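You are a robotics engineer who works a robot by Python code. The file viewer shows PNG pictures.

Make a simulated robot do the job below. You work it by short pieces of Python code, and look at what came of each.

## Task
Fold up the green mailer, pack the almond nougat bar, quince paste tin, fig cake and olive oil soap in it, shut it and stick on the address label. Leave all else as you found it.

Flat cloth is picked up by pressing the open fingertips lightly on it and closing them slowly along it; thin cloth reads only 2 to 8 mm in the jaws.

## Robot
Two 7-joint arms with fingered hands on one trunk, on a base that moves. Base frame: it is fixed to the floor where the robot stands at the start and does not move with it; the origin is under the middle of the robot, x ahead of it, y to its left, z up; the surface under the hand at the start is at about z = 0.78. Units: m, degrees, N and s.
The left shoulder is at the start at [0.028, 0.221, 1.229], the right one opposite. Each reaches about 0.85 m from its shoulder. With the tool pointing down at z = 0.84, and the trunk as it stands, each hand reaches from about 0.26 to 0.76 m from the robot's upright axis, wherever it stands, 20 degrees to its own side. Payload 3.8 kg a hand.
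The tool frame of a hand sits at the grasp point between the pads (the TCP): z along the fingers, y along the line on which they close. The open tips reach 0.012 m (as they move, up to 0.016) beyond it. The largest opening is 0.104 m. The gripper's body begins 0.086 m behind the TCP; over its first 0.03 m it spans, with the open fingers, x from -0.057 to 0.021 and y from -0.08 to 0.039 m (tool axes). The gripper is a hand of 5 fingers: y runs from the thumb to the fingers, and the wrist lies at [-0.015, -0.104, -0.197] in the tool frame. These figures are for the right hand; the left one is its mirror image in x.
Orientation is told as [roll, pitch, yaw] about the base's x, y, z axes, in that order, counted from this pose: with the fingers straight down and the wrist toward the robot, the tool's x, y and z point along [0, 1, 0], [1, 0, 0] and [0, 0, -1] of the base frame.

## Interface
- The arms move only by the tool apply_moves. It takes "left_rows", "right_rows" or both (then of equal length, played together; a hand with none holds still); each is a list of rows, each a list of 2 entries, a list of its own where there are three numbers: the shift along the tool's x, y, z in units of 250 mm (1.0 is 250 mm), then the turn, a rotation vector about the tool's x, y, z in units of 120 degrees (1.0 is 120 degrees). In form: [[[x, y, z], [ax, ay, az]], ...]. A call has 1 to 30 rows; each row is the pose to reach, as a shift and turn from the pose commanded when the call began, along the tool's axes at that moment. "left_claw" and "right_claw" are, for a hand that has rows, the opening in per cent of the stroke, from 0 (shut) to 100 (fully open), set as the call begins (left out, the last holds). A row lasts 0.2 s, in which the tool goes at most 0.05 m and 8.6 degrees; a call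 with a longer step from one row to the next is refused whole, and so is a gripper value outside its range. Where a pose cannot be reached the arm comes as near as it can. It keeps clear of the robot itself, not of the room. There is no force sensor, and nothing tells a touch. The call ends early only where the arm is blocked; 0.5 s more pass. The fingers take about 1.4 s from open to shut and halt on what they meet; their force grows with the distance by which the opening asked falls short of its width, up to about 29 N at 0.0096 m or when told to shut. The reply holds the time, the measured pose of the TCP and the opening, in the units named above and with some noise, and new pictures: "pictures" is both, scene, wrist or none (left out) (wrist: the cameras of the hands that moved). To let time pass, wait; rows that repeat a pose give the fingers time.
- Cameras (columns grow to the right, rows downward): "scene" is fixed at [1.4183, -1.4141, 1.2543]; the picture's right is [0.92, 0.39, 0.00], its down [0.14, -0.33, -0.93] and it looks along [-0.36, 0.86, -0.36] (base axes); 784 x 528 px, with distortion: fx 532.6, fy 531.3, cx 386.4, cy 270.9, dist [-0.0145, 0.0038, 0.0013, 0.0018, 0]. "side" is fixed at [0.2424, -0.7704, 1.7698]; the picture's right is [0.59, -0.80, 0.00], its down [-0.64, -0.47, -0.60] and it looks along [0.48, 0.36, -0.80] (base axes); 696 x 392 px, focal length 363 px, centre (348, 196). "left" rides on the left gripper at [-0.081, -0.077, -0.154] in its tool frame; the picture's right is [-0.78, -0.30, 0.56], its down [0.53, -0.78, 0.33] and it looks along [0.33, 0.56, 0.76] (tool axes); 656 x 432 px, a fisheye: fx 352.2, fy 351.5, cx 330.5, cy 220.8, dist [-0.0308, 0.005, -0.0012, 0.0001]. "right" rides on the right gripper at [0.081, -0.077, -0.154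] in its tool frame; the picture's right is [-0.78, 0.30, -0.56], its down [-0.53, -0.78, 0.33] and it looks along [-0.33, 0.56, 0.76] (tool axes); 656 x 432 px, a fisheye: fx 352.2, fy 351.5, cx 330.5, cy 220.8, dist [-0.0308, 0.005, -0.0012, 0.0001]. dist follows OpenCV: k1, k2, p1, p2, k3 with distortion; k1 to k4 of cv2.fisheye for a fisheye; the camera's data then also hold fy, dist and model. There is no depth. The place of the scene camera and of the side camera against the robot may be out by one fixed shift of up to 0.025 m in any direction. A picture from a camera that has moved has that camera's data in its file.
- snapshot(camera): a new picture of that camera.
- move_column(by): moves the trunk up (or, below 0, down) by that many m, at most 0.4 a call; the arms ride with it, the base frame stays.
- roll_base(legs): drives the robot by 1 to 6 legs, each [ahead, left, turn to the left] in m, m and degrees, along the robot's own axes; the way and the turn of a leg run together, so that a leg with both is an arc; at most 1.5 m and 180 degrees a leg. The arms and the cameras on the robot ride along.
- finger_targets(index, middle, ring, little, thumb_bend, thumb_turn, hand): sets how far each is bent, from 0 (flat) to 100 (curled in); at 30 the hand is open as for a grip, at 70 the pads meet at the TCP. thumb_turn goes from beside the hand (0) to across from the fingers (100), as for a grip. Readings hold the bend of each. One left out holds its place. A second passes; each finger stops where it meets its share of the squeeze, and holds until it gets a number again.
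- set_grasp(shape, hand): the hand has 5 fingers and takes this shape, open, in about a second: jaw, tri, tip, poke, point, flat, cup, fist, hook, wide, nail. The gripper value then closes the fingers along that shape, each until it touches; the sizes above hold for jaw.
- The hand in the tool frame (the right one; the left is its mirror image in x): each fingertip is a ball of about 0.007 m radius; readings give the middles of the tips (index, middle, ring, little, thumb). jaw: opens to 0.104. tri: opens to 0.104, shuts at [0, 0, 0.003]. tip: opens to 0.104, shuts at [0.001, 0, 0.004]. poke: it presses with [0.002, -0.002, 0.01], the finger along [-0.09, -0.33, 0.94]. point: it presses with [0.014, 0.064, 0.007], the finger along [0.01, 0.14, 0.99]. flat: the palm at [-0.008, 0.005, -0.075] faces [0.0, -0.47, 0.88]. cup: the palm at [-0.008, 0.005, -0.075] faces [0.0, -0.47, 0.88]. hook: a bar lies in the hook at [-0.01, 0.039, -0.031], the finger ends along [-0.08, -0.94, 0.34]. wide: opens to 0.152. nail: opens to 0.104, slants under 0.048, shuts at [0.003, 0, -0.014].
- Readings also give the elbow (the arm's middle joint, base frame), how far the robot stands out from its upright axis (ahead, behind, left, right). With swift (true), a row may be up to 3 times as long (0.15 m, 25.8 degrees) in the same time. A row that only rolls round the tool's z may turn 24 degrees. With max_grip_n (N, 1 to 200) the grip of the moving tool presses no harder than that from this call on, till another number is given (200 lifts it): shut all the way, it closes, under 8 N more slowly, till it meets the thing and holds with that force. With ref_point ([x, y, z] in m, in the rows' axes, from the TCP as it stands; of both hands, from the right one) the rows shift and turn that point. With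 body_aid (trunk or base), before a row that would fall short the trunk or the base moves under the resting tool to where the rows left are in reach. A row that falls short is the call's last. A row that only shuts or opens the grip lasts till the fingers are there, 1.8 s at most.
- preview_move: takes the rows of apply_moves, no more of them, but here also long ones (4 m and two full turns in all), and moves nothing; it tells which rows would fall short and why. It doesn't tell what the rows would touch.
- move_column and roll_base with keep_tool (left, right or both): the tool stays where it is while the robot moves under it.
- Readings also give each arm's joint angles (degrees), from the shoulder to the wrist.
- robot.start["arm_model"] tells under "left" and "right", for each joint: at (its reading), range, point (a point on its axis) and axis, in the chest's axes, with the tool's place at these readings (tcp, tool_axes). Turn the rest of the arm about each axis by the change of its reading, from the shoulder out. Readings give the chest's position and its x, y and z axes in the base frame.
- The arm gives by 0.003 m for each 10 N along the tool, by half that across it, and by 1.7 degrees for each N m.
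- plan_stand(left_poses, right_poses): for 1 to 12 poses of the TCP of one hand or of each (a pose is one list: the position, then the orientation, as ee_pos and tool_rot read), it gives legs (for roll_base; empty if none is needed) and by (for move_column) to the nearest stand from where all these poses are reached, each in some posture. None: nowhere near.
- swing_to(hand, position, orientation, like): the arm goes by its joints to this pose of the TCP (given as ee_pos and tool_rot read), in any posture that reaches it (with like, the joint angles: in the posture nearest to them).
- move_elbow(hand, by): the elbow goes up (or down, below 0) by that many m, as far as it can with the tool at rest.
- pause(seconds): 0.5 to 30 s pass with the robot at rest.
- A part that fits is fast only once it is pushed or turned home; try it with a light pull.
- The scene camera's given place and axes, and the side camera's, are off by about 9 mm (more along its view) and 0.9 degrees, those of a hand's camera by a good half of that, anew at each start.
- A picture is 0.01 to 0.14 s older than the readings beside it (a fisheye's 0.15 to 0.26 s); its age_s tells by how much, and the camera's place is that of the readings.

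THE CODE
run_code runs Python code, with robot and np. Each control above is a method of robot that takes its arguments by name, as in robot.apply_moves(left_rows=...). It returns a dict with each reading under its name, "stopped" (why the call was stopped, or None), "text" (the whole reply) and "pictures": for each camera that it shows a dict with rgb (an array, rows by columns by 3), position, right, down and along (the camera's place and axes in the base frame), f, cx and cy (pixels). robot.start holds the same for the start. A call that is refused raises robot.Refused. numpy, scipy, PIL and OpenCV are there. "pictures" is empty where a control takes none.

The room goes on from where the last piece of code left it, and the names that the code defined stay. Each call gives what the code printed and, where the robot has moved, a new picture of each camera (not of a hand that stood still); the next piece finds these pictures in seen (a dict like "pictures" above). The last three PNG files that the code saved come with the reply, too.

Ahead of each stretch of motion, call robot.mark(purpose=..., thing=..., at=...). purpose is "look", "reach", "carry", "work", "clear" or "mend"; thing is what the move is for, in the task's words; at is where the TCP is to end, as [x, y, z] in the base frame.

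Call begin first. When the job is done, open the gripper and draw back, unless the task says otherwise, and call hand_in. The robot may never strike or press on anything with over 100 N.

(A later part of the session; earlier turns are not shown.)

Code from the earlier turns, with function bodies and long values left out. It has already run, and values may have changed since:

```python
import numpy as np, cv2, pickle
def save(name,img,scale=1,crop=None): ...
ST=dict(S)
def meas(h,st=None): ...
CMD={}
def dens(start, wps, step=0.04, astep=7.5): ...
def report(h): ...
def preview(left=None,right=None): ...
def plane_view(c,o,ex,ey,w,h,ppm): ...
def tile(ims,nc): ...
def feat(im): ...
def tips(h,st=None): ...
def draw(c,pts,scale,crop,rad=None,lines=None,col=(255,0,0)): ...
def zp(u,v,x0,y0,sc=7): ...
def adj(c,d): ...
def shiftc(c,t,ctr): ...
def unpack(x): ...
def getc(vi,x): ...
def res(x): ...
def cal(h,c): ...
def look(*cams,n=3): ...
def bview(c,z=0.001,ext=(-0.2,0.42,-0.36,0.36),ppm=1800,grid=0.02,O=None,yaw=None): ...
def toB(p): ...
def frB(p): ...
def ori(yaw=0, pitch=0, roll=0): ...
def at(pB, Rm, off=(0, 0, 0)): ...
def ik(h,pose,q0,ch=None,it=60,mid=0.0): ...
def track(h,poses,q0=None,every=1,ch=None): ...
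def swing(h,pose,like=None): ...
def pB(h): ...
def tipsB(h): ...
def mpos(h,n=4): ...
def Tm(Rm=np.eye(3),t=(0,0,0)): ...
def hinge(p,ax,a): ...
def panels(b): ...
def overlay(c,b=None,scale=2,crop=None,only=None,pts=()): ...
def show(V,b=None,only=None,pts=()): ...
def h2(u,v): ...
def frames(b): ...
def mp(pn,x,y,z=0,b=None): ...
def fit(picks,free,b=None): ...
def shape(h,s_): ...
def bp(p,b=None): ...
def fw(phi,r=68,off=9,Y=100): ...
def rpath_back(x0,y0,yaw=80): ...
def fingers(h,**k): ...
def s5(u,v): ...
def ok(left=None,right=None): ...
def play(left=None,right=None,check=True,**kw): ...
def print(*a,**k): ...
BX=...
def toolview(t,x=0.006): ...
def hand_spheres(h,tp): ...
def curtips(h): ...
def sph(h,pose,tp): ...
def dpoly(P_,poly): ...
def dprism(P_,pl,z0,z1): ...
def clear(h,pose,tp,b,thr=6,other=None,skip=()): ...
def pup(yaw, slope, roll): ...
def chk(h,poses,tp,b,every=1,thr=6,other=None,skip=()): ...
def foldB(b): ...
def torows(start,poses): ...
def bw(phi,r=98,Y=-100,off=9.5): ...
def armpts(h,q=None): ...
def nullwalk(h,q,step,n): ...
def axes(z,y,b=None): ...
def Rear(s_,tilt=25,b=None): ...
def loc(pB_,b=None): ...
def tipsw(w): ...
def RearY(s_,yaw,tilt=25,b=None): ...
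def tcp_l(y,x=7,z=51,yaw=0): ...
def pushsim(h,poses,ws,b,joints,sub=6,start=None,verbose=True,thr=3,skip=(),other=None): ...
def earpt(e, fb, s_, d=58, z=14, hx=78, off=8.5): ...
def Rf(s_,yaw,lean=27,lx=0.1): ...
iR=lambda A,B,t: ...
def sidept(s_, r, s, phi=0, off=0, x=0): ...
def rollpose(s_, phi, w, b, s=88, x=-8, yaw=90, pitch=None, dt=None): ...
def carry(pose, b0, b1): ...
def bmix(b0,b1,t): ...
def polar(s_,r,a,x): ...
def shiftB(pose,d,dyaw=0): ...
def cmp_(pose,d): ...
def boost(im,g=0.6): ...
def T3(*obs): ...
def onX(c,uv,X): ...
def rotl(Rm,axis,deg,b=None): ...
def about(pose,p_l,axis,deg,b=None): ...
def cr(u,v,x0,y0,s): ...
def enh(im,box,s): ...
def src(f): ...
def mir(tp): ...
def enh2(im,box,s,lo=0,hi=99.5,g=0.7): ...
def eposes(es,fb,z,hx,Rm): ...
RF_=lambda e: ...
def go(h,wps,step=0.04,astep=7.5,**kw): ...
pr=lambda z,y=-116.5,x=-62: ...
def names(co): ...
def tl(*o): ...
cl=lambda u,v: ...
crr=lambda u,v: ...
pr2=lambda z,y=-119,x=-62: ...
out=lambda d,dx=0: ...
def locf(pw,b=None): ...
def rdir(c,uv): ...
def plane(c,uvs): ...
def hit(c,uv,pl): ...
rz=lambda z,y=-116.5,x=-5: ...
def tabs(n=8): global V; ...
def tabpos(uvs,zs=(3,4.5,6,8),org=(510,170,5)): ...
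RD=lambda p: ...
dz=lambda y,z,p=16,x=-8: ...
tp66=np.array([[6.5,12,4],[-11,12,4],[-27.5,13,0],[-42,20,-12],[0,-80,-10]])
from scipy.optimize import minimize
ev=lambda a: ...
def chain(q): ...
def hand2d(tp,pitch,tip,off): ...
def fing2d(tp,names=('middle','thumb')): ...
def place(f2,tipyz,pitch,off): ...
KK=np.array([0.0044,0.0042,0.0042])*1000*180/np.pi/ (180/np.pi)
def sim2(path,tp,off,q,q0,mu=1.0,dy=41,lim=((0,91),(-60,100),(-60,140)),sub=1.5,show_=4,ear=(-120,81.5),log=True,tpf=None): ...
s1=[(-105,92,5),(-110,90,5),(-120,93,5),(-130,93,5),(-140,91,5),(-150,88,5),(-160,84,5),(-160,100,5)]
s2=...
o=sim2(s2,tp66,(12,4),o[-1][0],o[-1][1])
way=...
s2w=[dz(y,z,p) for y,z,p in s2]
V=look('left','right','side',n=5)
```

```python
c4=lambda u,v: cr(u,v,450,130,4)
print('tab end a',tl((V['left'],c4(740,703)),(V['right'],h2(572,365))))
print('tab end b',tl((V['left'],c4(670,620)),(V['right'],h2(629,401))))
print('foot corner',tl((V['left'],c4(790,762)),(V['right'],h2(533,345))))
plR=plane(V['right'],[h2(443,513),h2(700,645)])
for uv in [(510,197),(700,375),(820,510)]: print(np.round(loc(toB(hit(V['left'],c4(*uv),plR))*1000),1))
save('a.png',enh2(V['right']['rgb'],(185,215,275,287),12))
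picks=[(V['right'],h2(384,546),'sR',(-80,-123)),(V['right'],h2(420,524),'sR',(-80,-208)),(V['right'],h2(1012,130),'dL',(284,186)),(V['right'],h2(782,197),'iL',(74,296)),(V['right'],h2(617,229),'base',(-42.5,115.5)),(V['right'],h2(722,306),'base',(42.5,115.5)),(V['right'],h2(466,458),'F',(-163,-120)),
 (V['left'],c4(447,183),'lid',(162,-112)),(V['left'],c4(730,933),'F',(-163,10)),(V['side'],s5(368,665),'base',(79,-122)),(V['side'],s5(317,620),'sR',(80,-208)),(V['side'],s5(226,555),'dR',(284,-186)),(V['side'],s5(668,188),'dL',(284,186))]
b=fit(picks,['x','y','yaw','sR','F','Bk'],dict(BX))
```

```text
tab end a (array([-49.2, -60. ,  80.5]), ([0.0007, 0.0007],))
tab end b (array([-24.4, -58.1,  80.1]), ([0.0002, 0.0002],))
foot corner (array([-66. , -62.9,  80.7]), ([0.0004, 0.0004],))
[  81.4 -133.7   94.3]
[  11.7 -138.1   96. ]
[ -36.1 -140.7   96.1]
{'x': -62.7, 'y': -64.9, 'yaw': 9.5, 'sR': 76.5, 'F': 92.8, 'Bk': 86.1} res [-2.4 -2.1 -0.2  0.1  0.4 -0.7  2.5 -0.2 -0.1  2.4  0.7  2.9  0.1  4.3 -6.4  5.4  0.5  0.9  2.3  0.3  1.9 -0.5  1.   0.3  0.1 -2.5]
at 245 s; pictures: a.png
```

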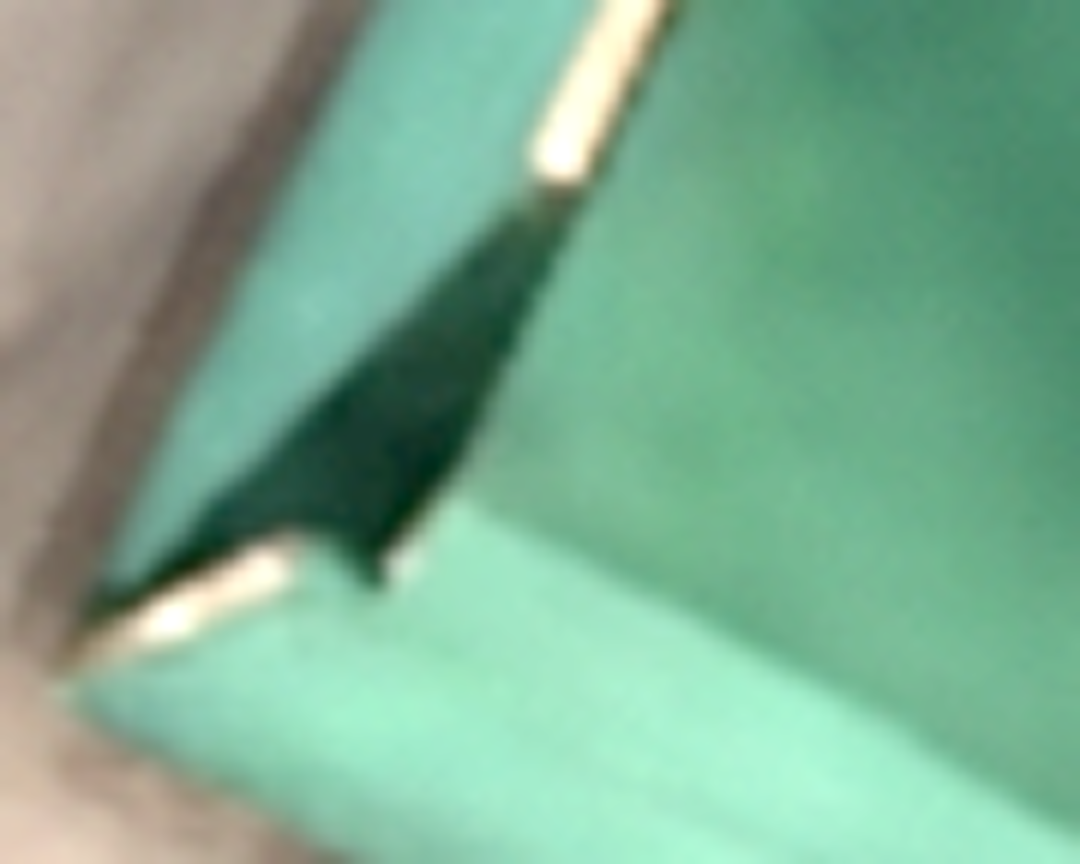

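```python
BX.update(b)
print(tl((V['left'],c4(670,620)),(V['right'],h2(629,401))))
s2=[(-42,92,0),(-42,70,0),(-56,64,0),(-72,66,0),(-78,82,0),(-88,98,0),(-106,108,0),(-128,110,1),(-153,104,3),(-178,92,6),(-203,78,9),(-228,62,12),(-250,44,15),(-266,25,17),(-277,11,18),(-288,9,18)]
o=sim2(s2,tp66,(12,4),(76,35,80),(72,45,88),sub=2)
print()
o=sim2(s2,tp66,(12,4),(76,30,85),(72,32,95),dy=25,sub=2)
```

```text
(array([-30.2, -59.3,  80.1]), ([0.0002, 0.0002],))
[-42  92   0] q [76 38 82] set [72 45 88] foot [-63  68] [('ear', 'i', 22, np.float64(1.2))]
[-42  70   0] q [70 71 91] set [72 45 74] foot [-97  22] [('mbT', 'i', 9, np.float64(3.2))]
[-56  64   0] q [57 66 90] set [72 45 74] foot [-98  34] [('mbT', 'i', 14, np.float64(3.1))]
[-72  66   0] q [48 52 81] set [72 45 74] foot [-98  71] [('mbT', 'i', 15, np.float64(2.1))]
[-78  82   0] q [65 48 77] set [72 45 74] foot [-77  71] [('ear', 'i', 36, np.float64(0.5))]
[-88  98   0] q [67 49 77] set [72 45 74] foot [-74  68] [('ear', 'i', 33, np.float64(0.5))]
[-106  108    0] q [67 49 77] set [72 45 74] foot [-74  67] [('ear', 'i', 32, np.float64(0.5))]
[-128  110    1] q [68 49 77] set [72 45 74] foot [-73  67] [('ear', 'i', 32, np.float64(0.5))]
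[-153  104    3] q [68 49 78] set [72 45 74] foot [-73  66] [('ear', 'i', 31, np.float64(0.5))]
[-178   92    6] q [68 49 78] set [72 45 74] foot [-73  66] [('ear', 'i', 31, np.float64(0.5))]
[-203   78    9] q [69 49 78] set [72 45 74] foot [-73  65] [('ear', 'i', 30, np.float64(0.5))]
[-228   62   12] q [69 49 78] set [72 45 74] foot [-72  65] [('ear', 'i', 30, np.float64(0.6))]
[-250   44   15] q [69 49 78] set [72 45 74] foot [-72  65] [('ear', 'i', 30, np.float64(0.6))]
[-266   25   17] q [69 49 78] set [72 45 74] foot [-72  65] [('ear', 'i', 30, np.float64(0.6))]
[-277   11   18] q [69 49 78] set [72 45 74] foot [-72  65] [('ear', 'i', 30, np.float64(0.6))]
[-288    9   18] q [69 49 78] set [72 45 74] foot [-72  65] [('ear', 'i', 30, np.float64(0.6))]

[-42  92   0] q [76 29 91] set [72 32 95] foot [-64  68] [('ear', 'i', 23, np.float64(0.6))]
[-42  70   0] q [ 71 100  54] set [72 75 36] foot [-87  26] [('mbT', 'i', 6, np.float64(12.5))]
[-56  64   0] q [ 58 100  54] set [72 75 36] foot [-93  33] [('mbT', 'i', 10, np.float64(4.1))]
[-72  66   0] q [49 85 43] set [72 75 36] foot [-94  76] [('mbT', 'i', 10, np.float64(2.6))]
[-78  82   0] q [55 81 43] set [72 75 36] foot [-86  78] [('leT', 'i', 88, np.float64(0.8))]
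[-88  98   0] q [65 81 41] set [72 75 36] foot [-73  73] [('ear', 'i', 33, np.float64(0.7))]
[-106  108    0] q [66 81 41] set [72 75 36] foot [-72  72] [('ear', 'i', 31, np.float64(0.7))]
[-128  110    1] q [66 81 41] set [72 75 36] foot [-71  71] [('ear', 'i', 31, np.float64(0.7))]
[-153  104    3] q [67 81 41] set [72 75 36] foot [-70  70] [('ear', 'i', 30, np.float64(0.7))]
[-178   92    6] q [67 81 41] set [72 75 36] foot [-70  70] [('ear', 'i', 29, np.float64(0.7))]
[-203   78    9] q [68 81 41] set [72 75 36] foot [-70  69] [('ear', 'i', 29, np.float64(0.8))]
[-228   62   12] q [68 81 41] set [72 75 36] foot [-69  69] [('ear', 'i', 28, np.float64(0.8))]
[-250   44   15] q [68 81 41] set [72 75 36] foot [-69  69] [('ear', 'i', 28, np.float64(0.8))]
[-266   25   17] q [68 81 41] set [72 75 36] foot [-69  68] [('ear', 'i', 28, np.float64(0.8))]
[-277   11   18] q [68 81 41] set [72 75 36] foot [-69  68] [('ear', 'i', 28, np.float64(0.8))]
[-288    9   18] q [69 81 41] set [72 75 36] foot [-69  68] [('ear', 'i', 28, np.float64(0.8))]
at 245 s; pictures: none, as the robot has not moved
```

```python
robot.mark(purpose='mend',thing='green mailer: right side flap',at=[float(v) for v in CMD['right'][0]])
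fingers('right',thumb_turn=0,thumb_bend=20)
tpr=np.array(curtips('right')); print(np.round(tpr,1))
_f2=fing2d
fing2d=lambda tp,names=('middle',): _f2(tp,names)
o=sim2(s2,tp66,(12,4),(76,35,80),(72,45,88),sub=2)
print()
o=sim2(s2,tp66,(12,4),(76,30,85),(72,32,95),dy=25,sub=2)
```

```text
[66.0, 67.0, 66.0, 62.0, 25.0, 65.0] [[0.006, 0.0125, 0.0043], [-0.0112, 0.0123, 0.003], [-0.0278, 0.0131, 0.0], [-0.043, 0.02, -0.0125], [0.0503, -0.0678, -0.0119]]
[[  6.   12.5   4.3]
 [-11.2  12.3   3. ]
 [-27.8  13.1   0. ]
 [-43.   20.  -12.5]
 [ 50.3 -67.8 -11.9]]
[-42  92   0] q [76 38 82] set [72 45 88] foot [-63  68] [('ear', 'i', 22, np.float64(1.2))]
[-42  70   0] q [76 38 82] set [72 45 88] foot [-63  68] [('ear', 'i', 22, np.float64(1.2))]
[-56  64   0] q [76 38 81] set [72 45 88] foot [-63  69] [('leT', 'i', 89, np.float64(0.2)), ('ear', 'i', 22, np.float64(0.9))]
[-72  66   0] q [68 37 80] set [72 45 88] foot [-73  81] [('le2', 'i', 87, np.float64(0.3)), ('ear', 'i', 33, np.float64(0.5))]
[-78  82   0] q [63 33 77] set [72 45 88] foot [-81  95] [('le2', 'i', 88, np.float64(0.9))]
[-88  98   0] q [58 30 73] set [72 45 88] foot [-92 107] [('le2', 'i', 89, np.float64(1.5))]
[-106  108    0] q [49 27 72] set [72 45 88] foot [-111  115] [('leT', 'i', 81, np.float64(0.9))]
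[-128  110    1] q [39 26 71] set [72 45 88] foot [-133  117] [('leT', 'i', 79, np.float64(1.0))]
[-153  104    3] q [28 25 71] set [69 45 88] foot [-157  114] [('le2', 'i', 84, np.float64(0.6)), ('leT', 'i', 75, np.float64(0.4))]
[-178   92    6] q [18 23 69] set [59 45 88] foot [-181  109] [('leT', 'i', 66, np.float64(1.4))]
[-203   78    9] q [ 6 20 66] set [47 45 88] foot [-211   94] [('leT', 'i', 65, np.float64(1.6))]
[-228   62   12] q [ 0 10 59] set [41 45 88] foot [-244   78] [('leT', 'i', 60, np.float64(2.4))]
[-250   44   15] q [ 0 -5 46] set [41 36 87] foot [-276   55] [('leT', 'i', 54, np.float64(3.4))]
[-266   25   17] q [  1 -13  28] set [41 27 69] foot [-293   23] [('leT', 'i', 55, np.float64(2.7))]
[-277   11   18] q [  1 -13  13] set [41 27 54] foot [-296    2] [('leT', 'i', 62, np.float64(2.4))]
[-288    9   18] q [  1 -13  11] set [41 27 52] foot [-296    0] [('leT', 'i', 73, np.float64(2.1))]

[-42  92   0] q [76 29 91] set [72 32 95] foot [-64  68] [('ear', 'i', 23, np.float64(0.6))]
[-42  70   0] q [76 29 91] set [72 32 95] foot [-64  68] [('ear', 'i', 23, np.float64(0.6))]
[-56  64   0] q [76 29 91] set [72 32 95] foot [-64  69] [('ear', 'i', 23, np.float64(0.6))]
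[-72  66   0] q [68 27 90] set [72 32 95] foot [-73  80] [('le2', 'i', 88, np.float64(0.2)), ('ear', 'i', 34, np.float64(0.3))]
[-78  82   0] q [63 23 87] set [72 32 95] foot [-81  94] [('le2', 'i', 88, np.float64(0.7))]
[-88  98   0] q [59 20 83] set [72 32 95] foot [-92 107] [('le2', 'i', 89, np.float64(1.3))]
[-106  108    0] q [50 17 81] set [72 32 95] foot [-111  115] [('leT', 'i', 81, np.float64(0.8))]
[-128  110    1] q [40 16 81] set [65 32 95] foot [-133  117] [('leT', 'i', 79, np.float64(0.8))]
[-153  104    3] q [27 17 81] set [52 32 95] foot [-159  111] [('leT', 'i', 78, np.float64(0.8))]
[-178   92    6] q [12 16 81] set [37 32 95] foot [-185   99] [('leT', 'i', 76, np.float64(0.9))]
[-203   78    9] q [ 0 14 78] set [25 32 95] foot [-212   84] [('leT', 'i', 75, np.float64(1.0))]
[-228   62   12] q [ 0 -1 71] set [25 24 95] foot [-243   77] [('leT', 'i', 61, np.float64(1.9))]
[-250   44   15] q [ 0 -8 48] set [25 17 73] foot [-276   55] [('leT', 'i', 54, np.float64(2.1))]
[-266   25   17] q [  1 -15  30] set [25  9 55] foot [-293   23] [('leT', 'i', 55, np.float64(1.6))]
[-277   11   18] q [  1 -16  15] set [25  9 40] foot [-296    2] [('leT', 'i', 62, np.float64(1.5))]
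[-288    9   18] q [  1 -16  14] set [25  9 39] foot [-296    0] [('leT', 'i', 73, np.float64(1.3))]
at 246 s; pictures: scene, right, side
```

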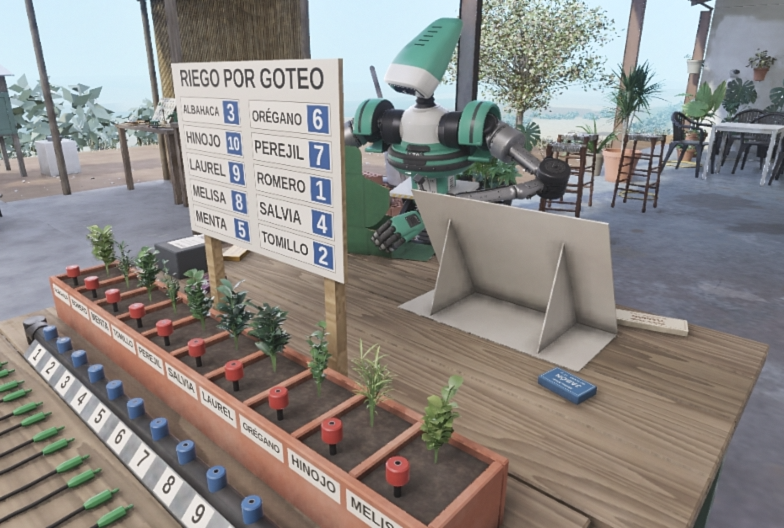

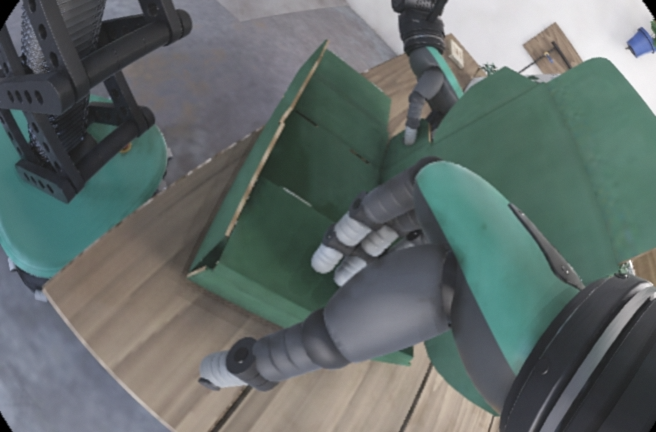

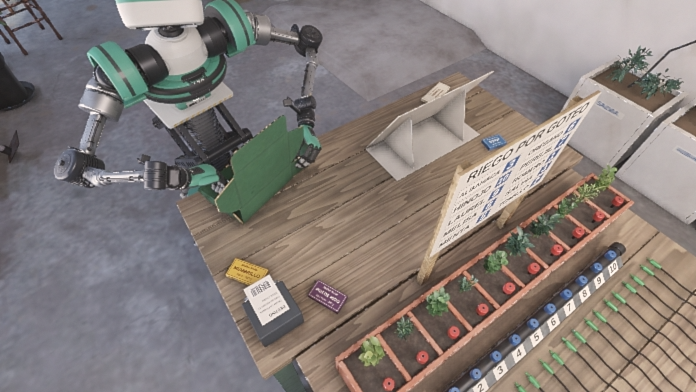

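```python
RD=lambda p: ori(90+BX['yaw'],p)
s2=[(-40,104,0),(-38,72,0),(-52,66,0),(-72,68,0),(-78,83,0),(-88,98,0),(-106,107,0),(-128,108,1),(-153,102,3),(-178,91,6),(-203,78,9),(-228,62,12),(-250,44,15),(-266,25,17),(-275,12,18),(-283,8.5,18)]
s2w=[dz(y,z,p,-6) for y,z,p in s2]
robot.mark(purpose='mend',thing='green mailer: right side flap',at=[float(v) for v in s2w[-1][0]])
go('right',s2w[:1])
tpr=np.array(curtips('right')); print(ST['right_bend'],np.round(tpr,1))
for w_ in s2w[1:4]: print(np.round(loc(toB(w_[0]+w_[1]@tpr[4]/1000)*1000)),clear('right',w_,tpr,dict(BX,iR=115),thr=8))
```

```text
right t=247.5 pos [ 0.6375 -0.0359  0.887 ] err mm [-0.7  2.1  0. ] ang 0.4 w 0.1054 q [60.7, 43.1, -41.4, 103.1, 94.5, -90.2, -50.9]
[66.0, 67.0, 66.0, 62.0, 24.0, 31.0] [[  6.   12.5   4.3]
 [-11.2  12.3   3. ]
 [-27.8  13.1   0. ]
 [-43.   20.  -12.5]
 [ 92.9 -54.1 -47. ]]
[-102. -104.  123.] {}
[-102. -118.  117.] {'ringT/iR': 0, 'middleT/iR': 1, 'index2/iR': 2, 'indexT/iR': 2, 'middle2/iR': 3, 'ring2/iR': 4}
[-102. -138.  119.] {'index2/iR': -8, 'middle2/iR': -8, 'ring2/iR': -5, 'ringT/iR': -5, 'middleT/iR': -1, 'indexT/iR': 0, 'littleT/iR': 1, 'little2/iR': 8}
at 248 s; pictures: scene, right, side
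```

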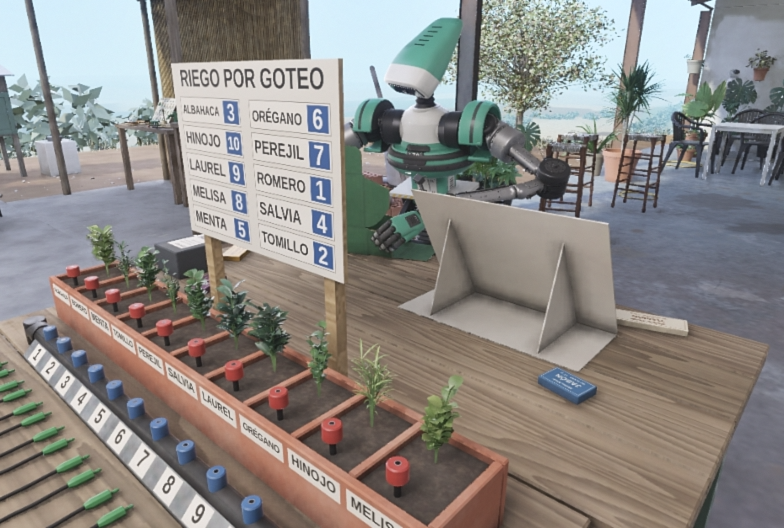

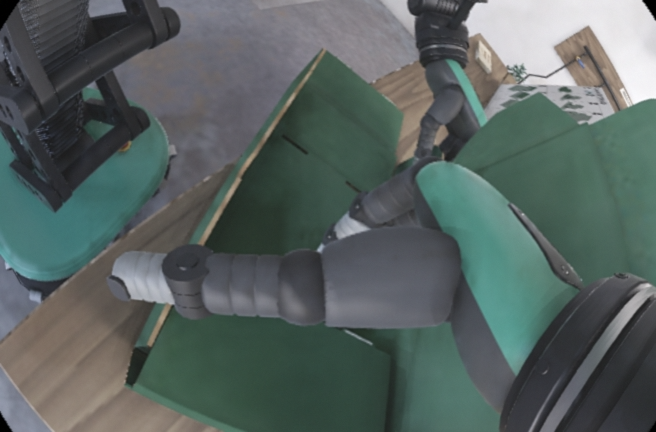

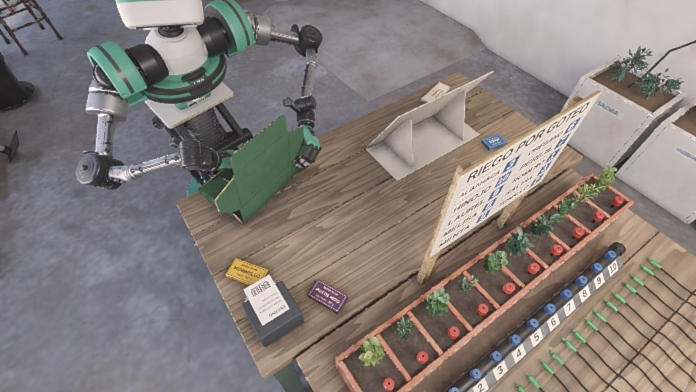

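```python
go('right',s2w[1:10]); report('left')
V=look('left','right','side',n=3)
save('a.png',boost(V['left']['rgb'],0.55),4,(450,130,656,400))
save('c.png',boost(V['side']['rgb'],0.7),5,(130,110,370,300))
```

```text
right t=249.9 pos [ 0.5007 -0.0397  0.8731] err mm [0.8 2.  0.4] ang 0.2 w 0.1281 q [55.2, 54.6, -33.2, 89.2, 106.5, -94.8, -73.4]
left t=249.9 pos [ 0.8334 -0.124   0.8342] err mm [-1.2 -0.7  3.6] ang 0.3 w 0.0002 q [47.7, 63.7, -59.6, 117.0, 40.3, -19.9, 81.5]
at 250 s; pictures: scene, right, side, a.png, c.png
```

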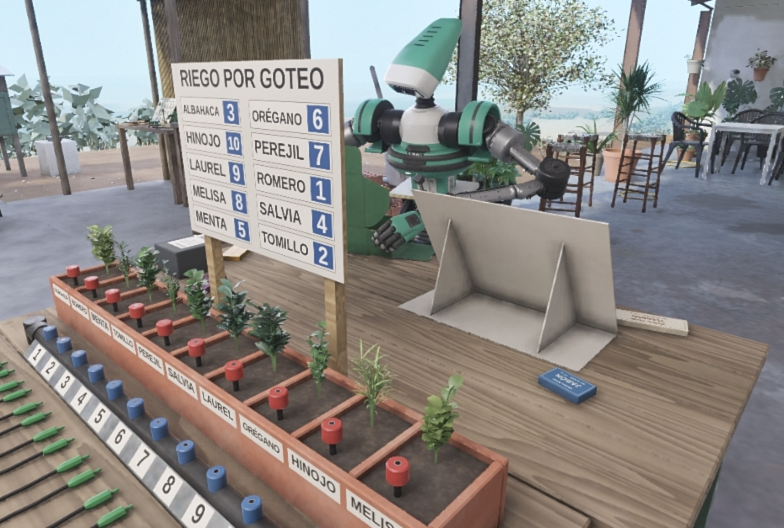

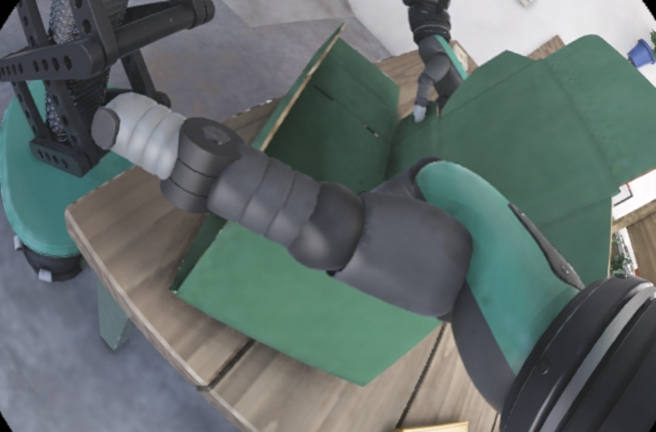

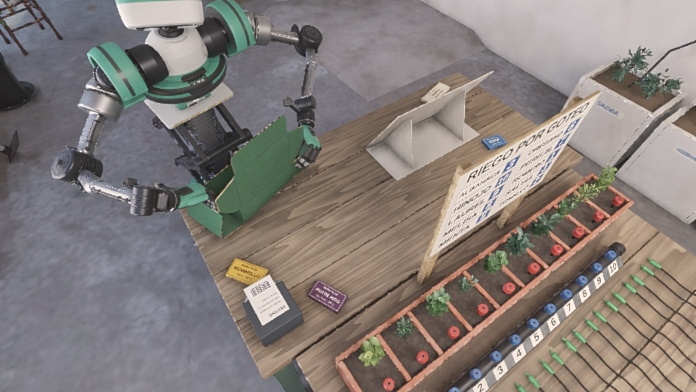

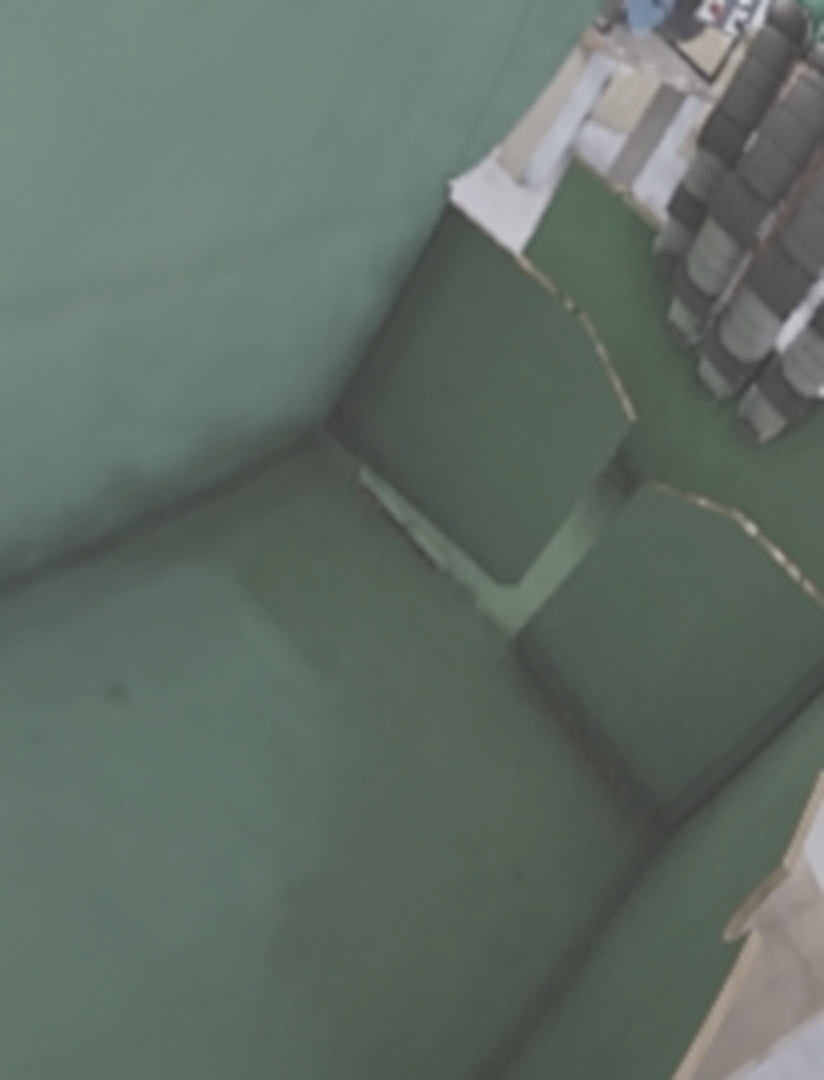

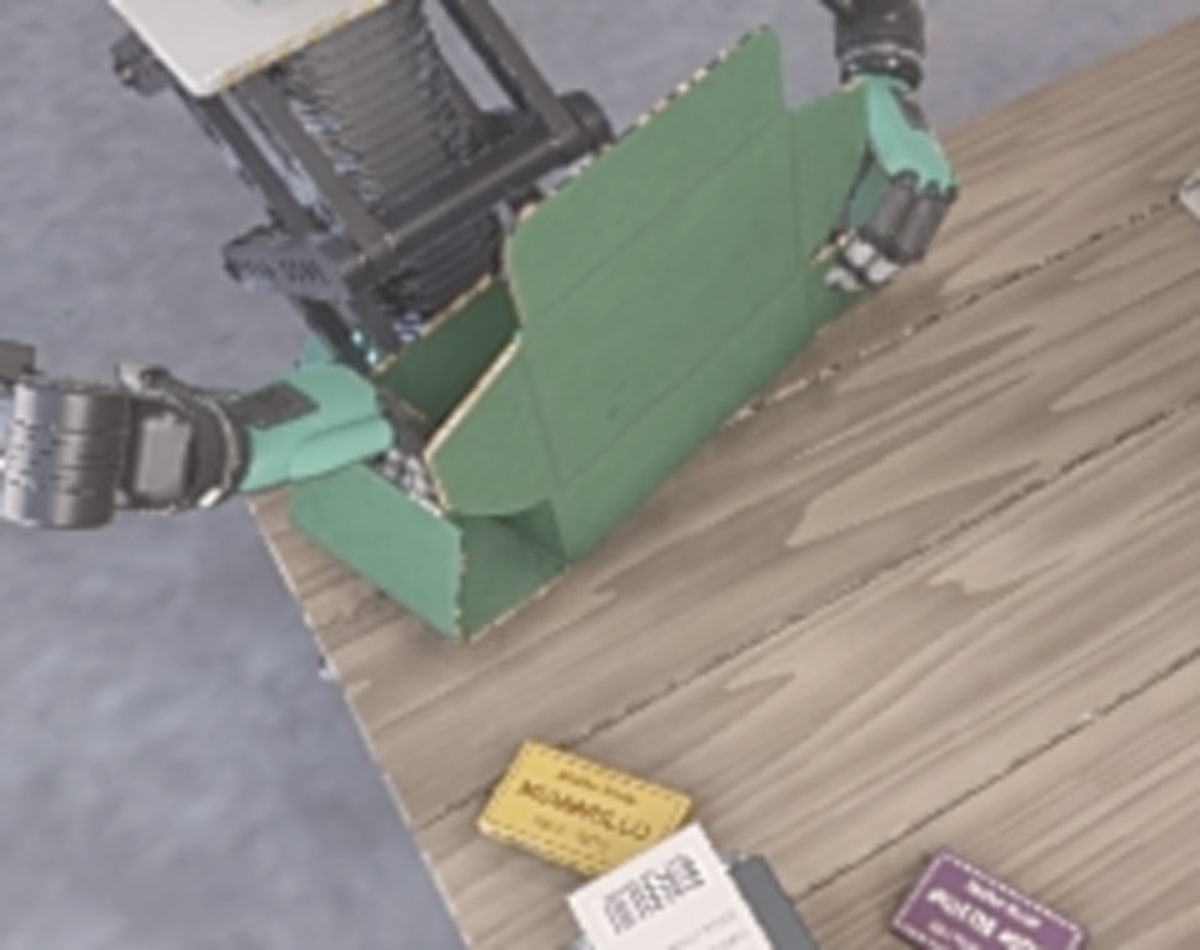

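```python
go('right',s2w[10:]); report('left')
print(np.round([loc(t) for t in tipsB('right')],1).tolist())
V=look('left','right','side',n=5)
save('b.png',boost(V['right']['rgb'],0.7),2)
save('c.png',boost(V['side']['rgb'],0.7),5,(110,110,350,300))
```

```text
right t=251.6 pos [ 0.3949 -0.0422  0.7885] err mm [0.3 2.4 0.9] ang 0.2 w 0.1299 q [56.3, 48.3, -32.0, 51.7, 108.3, -104.9, -103.7]
left t=251.6 pos [ 0.8336 -0.1237  0.8341] err mm [-1.  -0.4  3.5] ang 0.6 w 0.0002 q [47.7, 63.6, -59.6, 116.9, 40.1, -19.9, 81.6]
[[-17.5, -277.7, 9.2], [-0.5, -283.8, 11.5], [16.5, -283.4, 14.5], [31.1, -280.0, 26.9], [-119.7, -356.0, 77.9]]
at 252 s; pictures: scene, right, side, b.png, c.png
```

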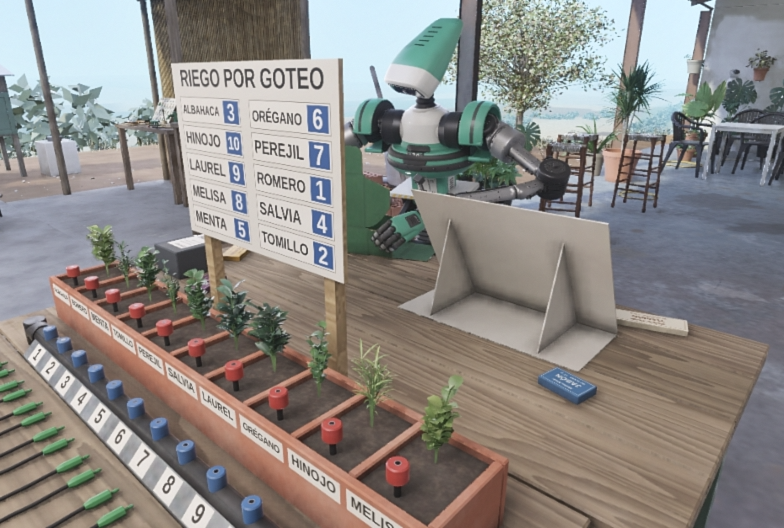

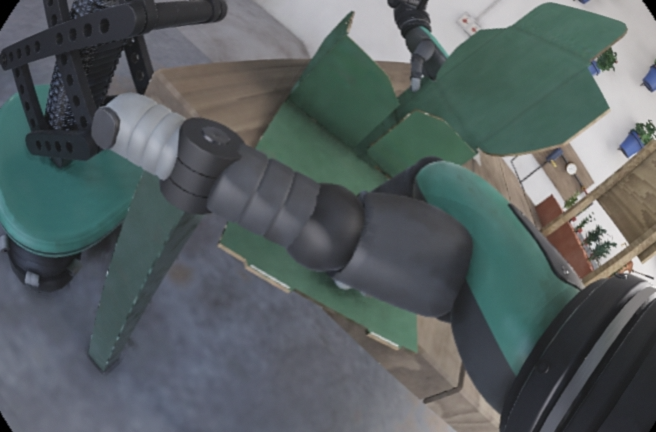

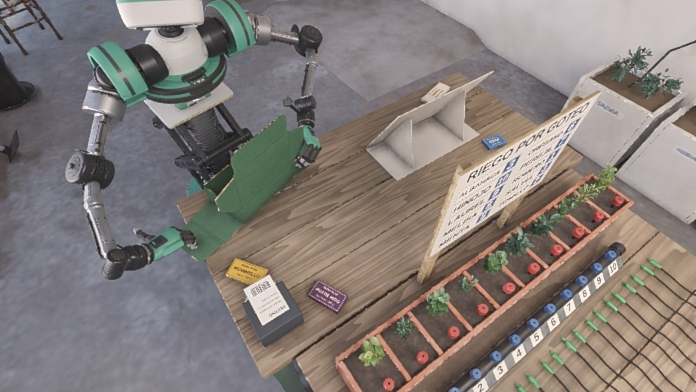

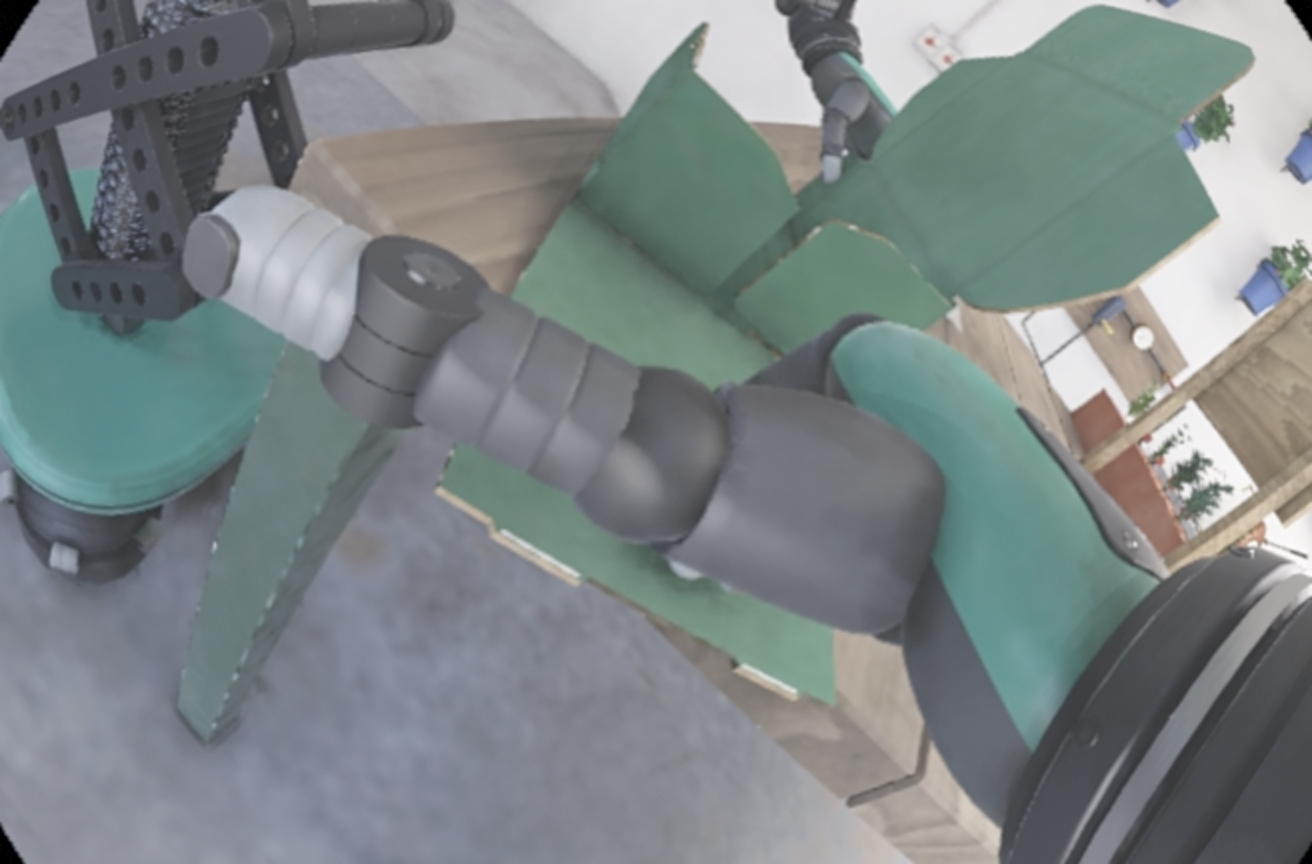

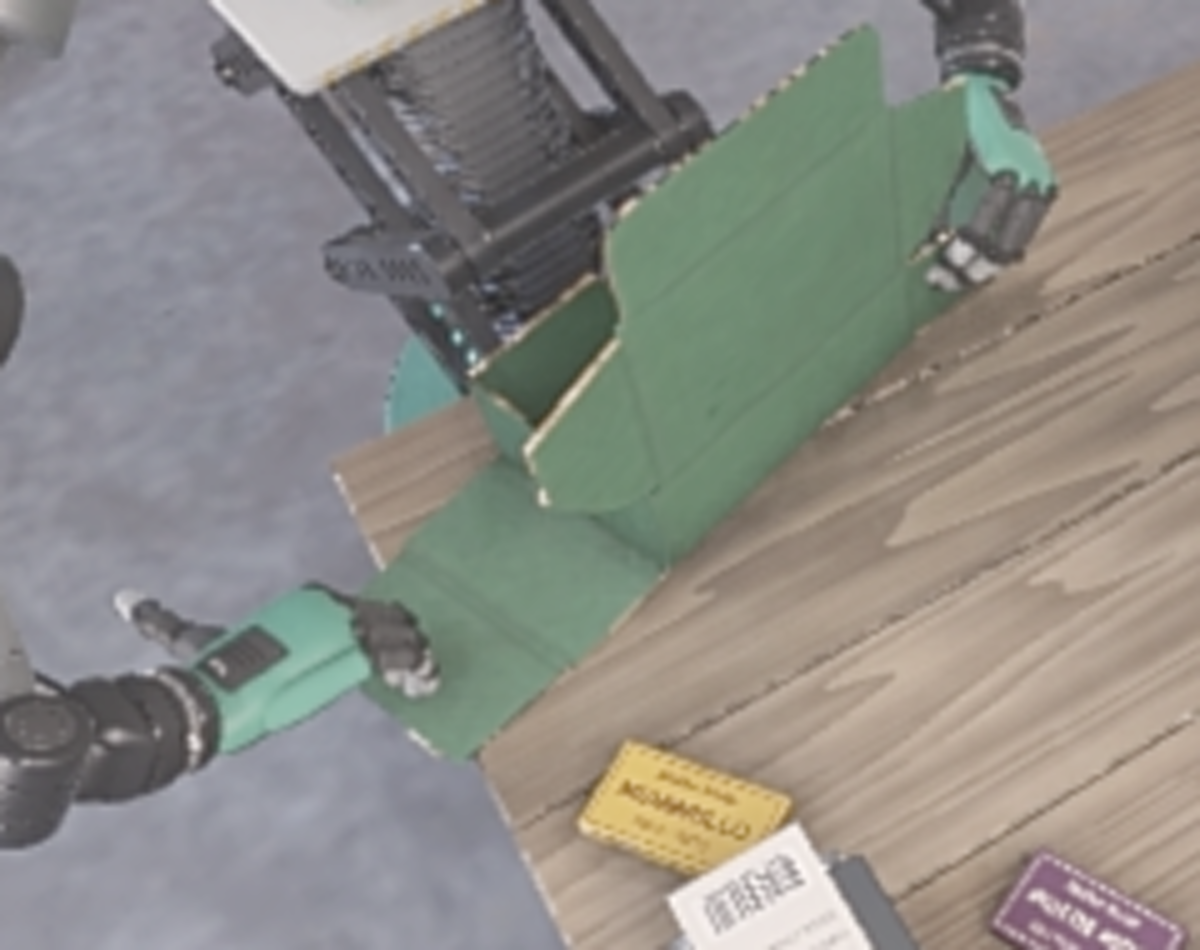

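```python
import inspect
for f in [dz, rollpose, polar, sidept, about, cmp_, at, ori, Rf, play, go, dens, fingers, shape, tabs, sim2, chk, clear, fit, show]:
    try:
        print(src(f))
    except Exception as e:
        print('ERR', f, e)
print(BX)
V=look('scene','side','left','right')
show(V,BX)
```

```text
NULL NULL y z   NULL p  MF66  
s_ phi s D a0 pit    NULL w  tp 4  tp 1  Ft np hypot  Tt - 1 None   D np NULL|self np NULL|self Tt - 2   Tt - 1    a0  pitch L1 90 phi 2 / - L2 pitch pit  D a0 phi pit s s_  11>  closure eq  NULL eq 55 28   v NULL s_ v 0  s phi 8.7 x  t  NULL b 'yaw'  s_ yaw * - pit  Tt 1000 / s_  1 1  * off  NULL NULL b  Rm off  v         NULL s_ NULL v 0  85  s phi 8.7  0 + t NULL s_ 92 NULL v 1  0.1  + s phi 8.7  f t - d  s_  d 1  * D np NULL|self np NULL|self pit a0 +   * - d 2  D np NULL|self np NULL|self pit a0 +   * -  
 s_ 123 r np NULL|self np NULL|self a   * + * 2 r np NULL|self np NULL|self a   * +  
   BX  0 0 0 s phi 'iR'   s_ 0 bool(> L1 'L' L2 'R' sd  NULL r 85 bool(<= L3 's' L4 'i' sd + s_ 123 r + * off  b  
  b   L1  BX b NULL BYAW  NULL b 'yaw'   @ np NULL|self axis float  @ a Ro NULL|self a np NULL|self deg  *  NULL|self  Rr NULL NULL b  1000 /  o  Rr pose 0  o - @ + pose 1  @  
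 pose 0  NULL BYAW  NULL BX 'yaw'   @ np NULL|self d  @ 1000 / + pose 1   
  NULL np NULL|self pB float  1000 /  Rm np NULL|self off float  @ - Rm  
  NULL BYAW  NULL yaw  @ NULL pitch   @ NULL roll  @ R0 @ 
  NULL s_  np NULL|self np NULL|self lean   * np NULL|self np NULL|self lean     np NULL|self np NULL|self yaw   s_  np NULL|self np NULL|self yaw   * 0   
kw h k n    check  L3  NULL NULL left   L1    NULL right   L2     n  kw n  11>  closure f_  f_  'left' left  f_  'right' right  L_ NULL np NULL|self n 30 /   k  k  13>  closure sub  NULL sub  L_  sub  R_     NULL right   kw   r  'right'  L6 h  NULL h  17>  closure r     L5 r NULL|self 'stopped'   L5 L4 NULL h   NULL 'synced' h   L4     r       p  L1 None  kw NULL|self 'pad'   L2 p -1   n NULL p  - * +  NULL CMD h  p n        p  L1 None  p None None -1   None None k   None None -1           .0  L3 k NULL|self h reach' +     L2   None  INTRINSIC_STOPITERATION_ERROR   lasti
  NULL   h NULL CMD h  step astep 'astep'    kw   
   start a  wps  L6 b  NULL 1 NULL np NULL|self NULL np linalg NULL|self b 0  a 0  -  step / NULL a 1  b 1   astep /  1e-06 -    n  out NULL n   i     L4 i NULL b i 1 + n /   L3    i += b a L1     out       i   
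  NULL robot finger_targets   'hand' h  k    r NULL ST h '_bend' +  ST h '_fingertips' +    r 
  NULL robot NULL|self h 'hand'   r NULL s_ ST h '_bend' +  ST h '_fingertips' +    r 
  NULL 'left' 'right' n 'n',  V  NULL ST 'right_bend'  np NULL|self NULL 'right'   t     L3 t NULL t   L2    t 1  NULL|self    NULL 'left'    NULL 'a.png' NULL V 'left'  'rgb'  380 5 70 0.7 'g'     NULL 'b.png' NULL V 'right'  'rgb'  0.7  3 400   None      t   
q0 dy lim Cc N geo kc mus rr sp_    np NULL|self q float  q np NULL|self q0 float  q0 NULL tp   r_ nm  np NULL|self path float  path 0   P 0  idx_  NULL path None -1  path 1 None    L6  a b_  NULL 1 NULL np NULL|self NULL np hypot  b_ a - None 2   NULL b_ 2  a 2  -   sub /    n P np NULL|self 1 n 1 +  n /  t     L4 t a b_ a - t * +  L3    t += P idx_ NULL|self NULL P  1 -   L1     np r_ r_ 1.5   1.5 + rr np r_ np NULL|self NULL r_  mu  0.6   mus 15.0 kc  rr  14>  closure geo  np NULL|self NULL f2 P 0  None 2  P 0  2  off  ear   Cp np NULL|self NULL rr  3   N np NULL|self 4  Nt  out  NULL P    L18  i p  np NULL|self NULL f2 p None 2  p 2  off  ear   Cc geo  q Cp   _ sp_ chp  Cc N dy geo kc lim mus q0 sp_  21>  closure E  NULL 3   L9 it  NULL E q 'BFGS' NULL 0.0001 'gtol',  'options'  x q1  0.5 N * 0.5 kc * np NULL|self geo  q1 Cc  0  0  * + N L8     q1 q np NULL|self q0 q dy - q dy +  q0 Cc Cp  i idx_  L10 L7  geo  q Cc   pen s_ ch np NULL|self pen 0.005 >  k  out NULL|self q NULL|self  q0 NULL|self      log  L11  L7 NULL np NULL|self p  NULL|self int  'q' np NULL|self q  NULL|self int  'set' np NULL|self q0  NULL|self int  'foot' np NULL|self ch 3   NULL|self int  k  a b_     L16  a b_ a NULL nm  bool(< L14 NULL nm a   -3 None  L15 'ear' 'wri' b_  NULL s_ a b_    NULL kc pen a b_   * 1    L13    b_ a    L7     out       t       b_ a           NULL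 q  ch None -1  None  ch 1 None  ch None -1  - None  D 2 ** NULL|self 2  L2  Cc None None  None   A - D * NULL|self 2  L2 / t np NULL|self t 0 1  tc np linalg NULL|self Cc None None  None   A - tc None  D * - 2 'axis',  d  rr None None  None   d - t np NULL|self L2  * ch         np NULL|self x q0 -  dl KK np NULL|self dl dy < dl 2 ** 2 / dy dl dy 2 / - *  * NULL|self  np pi * 180 / W  geo  x Cc   s_ ch np NULL|self pen 0  pen  np NULL|self 1.5 ch 1 3  1   - 0  tab  np NULL|self lim  W 50 np NULL|self l None None  0   x - 0  2 ** np NULL|self l None None  1   - 0  2 ** + NULL|self  * np pi * 180 / 20 * += W  W kc 2 / pen 2 ** NULL|self  * + kc 2 / tab 2 ** NULL|self  * + mus None None  None   N * np NULL|self s_ sp_ - 2 ** 0.01 +  * NULL|self  + 
  NULL poses   L8  ps  every %  L2 i NULL poses  1 - bool(!= L2 L1  NULL b   L3 b  i  L4 b bb  NULL ps bb thr NULL other list   L5 i  L6 other skip  c  c  L7 L1 NULL i c   L1    None
  NULL pose tp   P_ r_  out  b  L5 NULL b  NULL|self   k p     L3  p k NULL p  r_ - 1 -  L2    p k L6  ds  ds NULL|self OBST NULL|self   k o     L9  o k NULL P_  o  INTRINSIC_LIST_TO_TUPLE  r_ -  L8    o k   NULL P_ STAND  r_ - 2 - ds 'stand'   other L13  NULL h 'right' bool(== L11 'left' L12 'right'  other  INTRINSIC_LIST_TO_TUPLE   n2 P2_ r2 np linalg NULL|self P_ None None  None   P2_ None  - 2 'axis',  r_ None None  None   - r2 None  - D D NULL|self 1  15 - ds 'OTHER'   ds NULL|self   L18  k d  skip  L15 L14  NULL n_ d thr <    L17 nm NULL NULL d n_ nm ==  NULL|self    out nm '/' + k +  L16   L14     NULL NULL out NULL|self  55>  'key',         p k       o k        kv 1  
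picks free b    NULL b   L1  BX  b  b free picks  14>  closure rs  NULL rs free  k     L4 k b k   L3    k 'soft_l1' 'loss',  s_ b NULL|self NULL free s_ x   k v     L8  v k NULL NULL v  1   L7    v k    NULL free  k     L12 k b k   L11    k 'res' np NULL|self s_ fun None 2 NULL picks  *  1    b       k       v k       k             b  NULL NULL free x    bb NULL bb  T  np NULL|self picks  c uv pn xy     L3  uv xy NULL c NULL pn  np NULL|self xy 0  xy 1  0 1.0   @ None 3  1000 /   np NULL|self uv  -  L2    xy pn uv c x np NULL|self free  k     L7 k b k   L6    k  - 0.01 *  +        xy pn uv c       k    
  0 i  V NULL|self   L5  c  h 'side' bool(== L2 NULL b 5 300 pts  im L4  h 'scene' bool(== L3 NULL b 4 320 pts  im L4  NULL b 2 None pts  im  NULL 'abcd' i  '.png' + im   i 1 += i L1    None
{'x': -62.7, 'y': -64.9, 'yaw': 9.5, 'z': 2, 'pitch': 0, 'roll': 0, 'F': 92.8, 'Bk': 86.1, 'lid': 0, 'tuck': 0, 'eFL': 0, 'eFR': 93, 'eBL': 0, 'eBR': 90, 'sL': 0.4, 'sR': 76.5, 'iL': 0, 'iR': 161, 'dL': 0, 'dR': 0}
at 252 s; pictures: b.png, c.png, d.png
```

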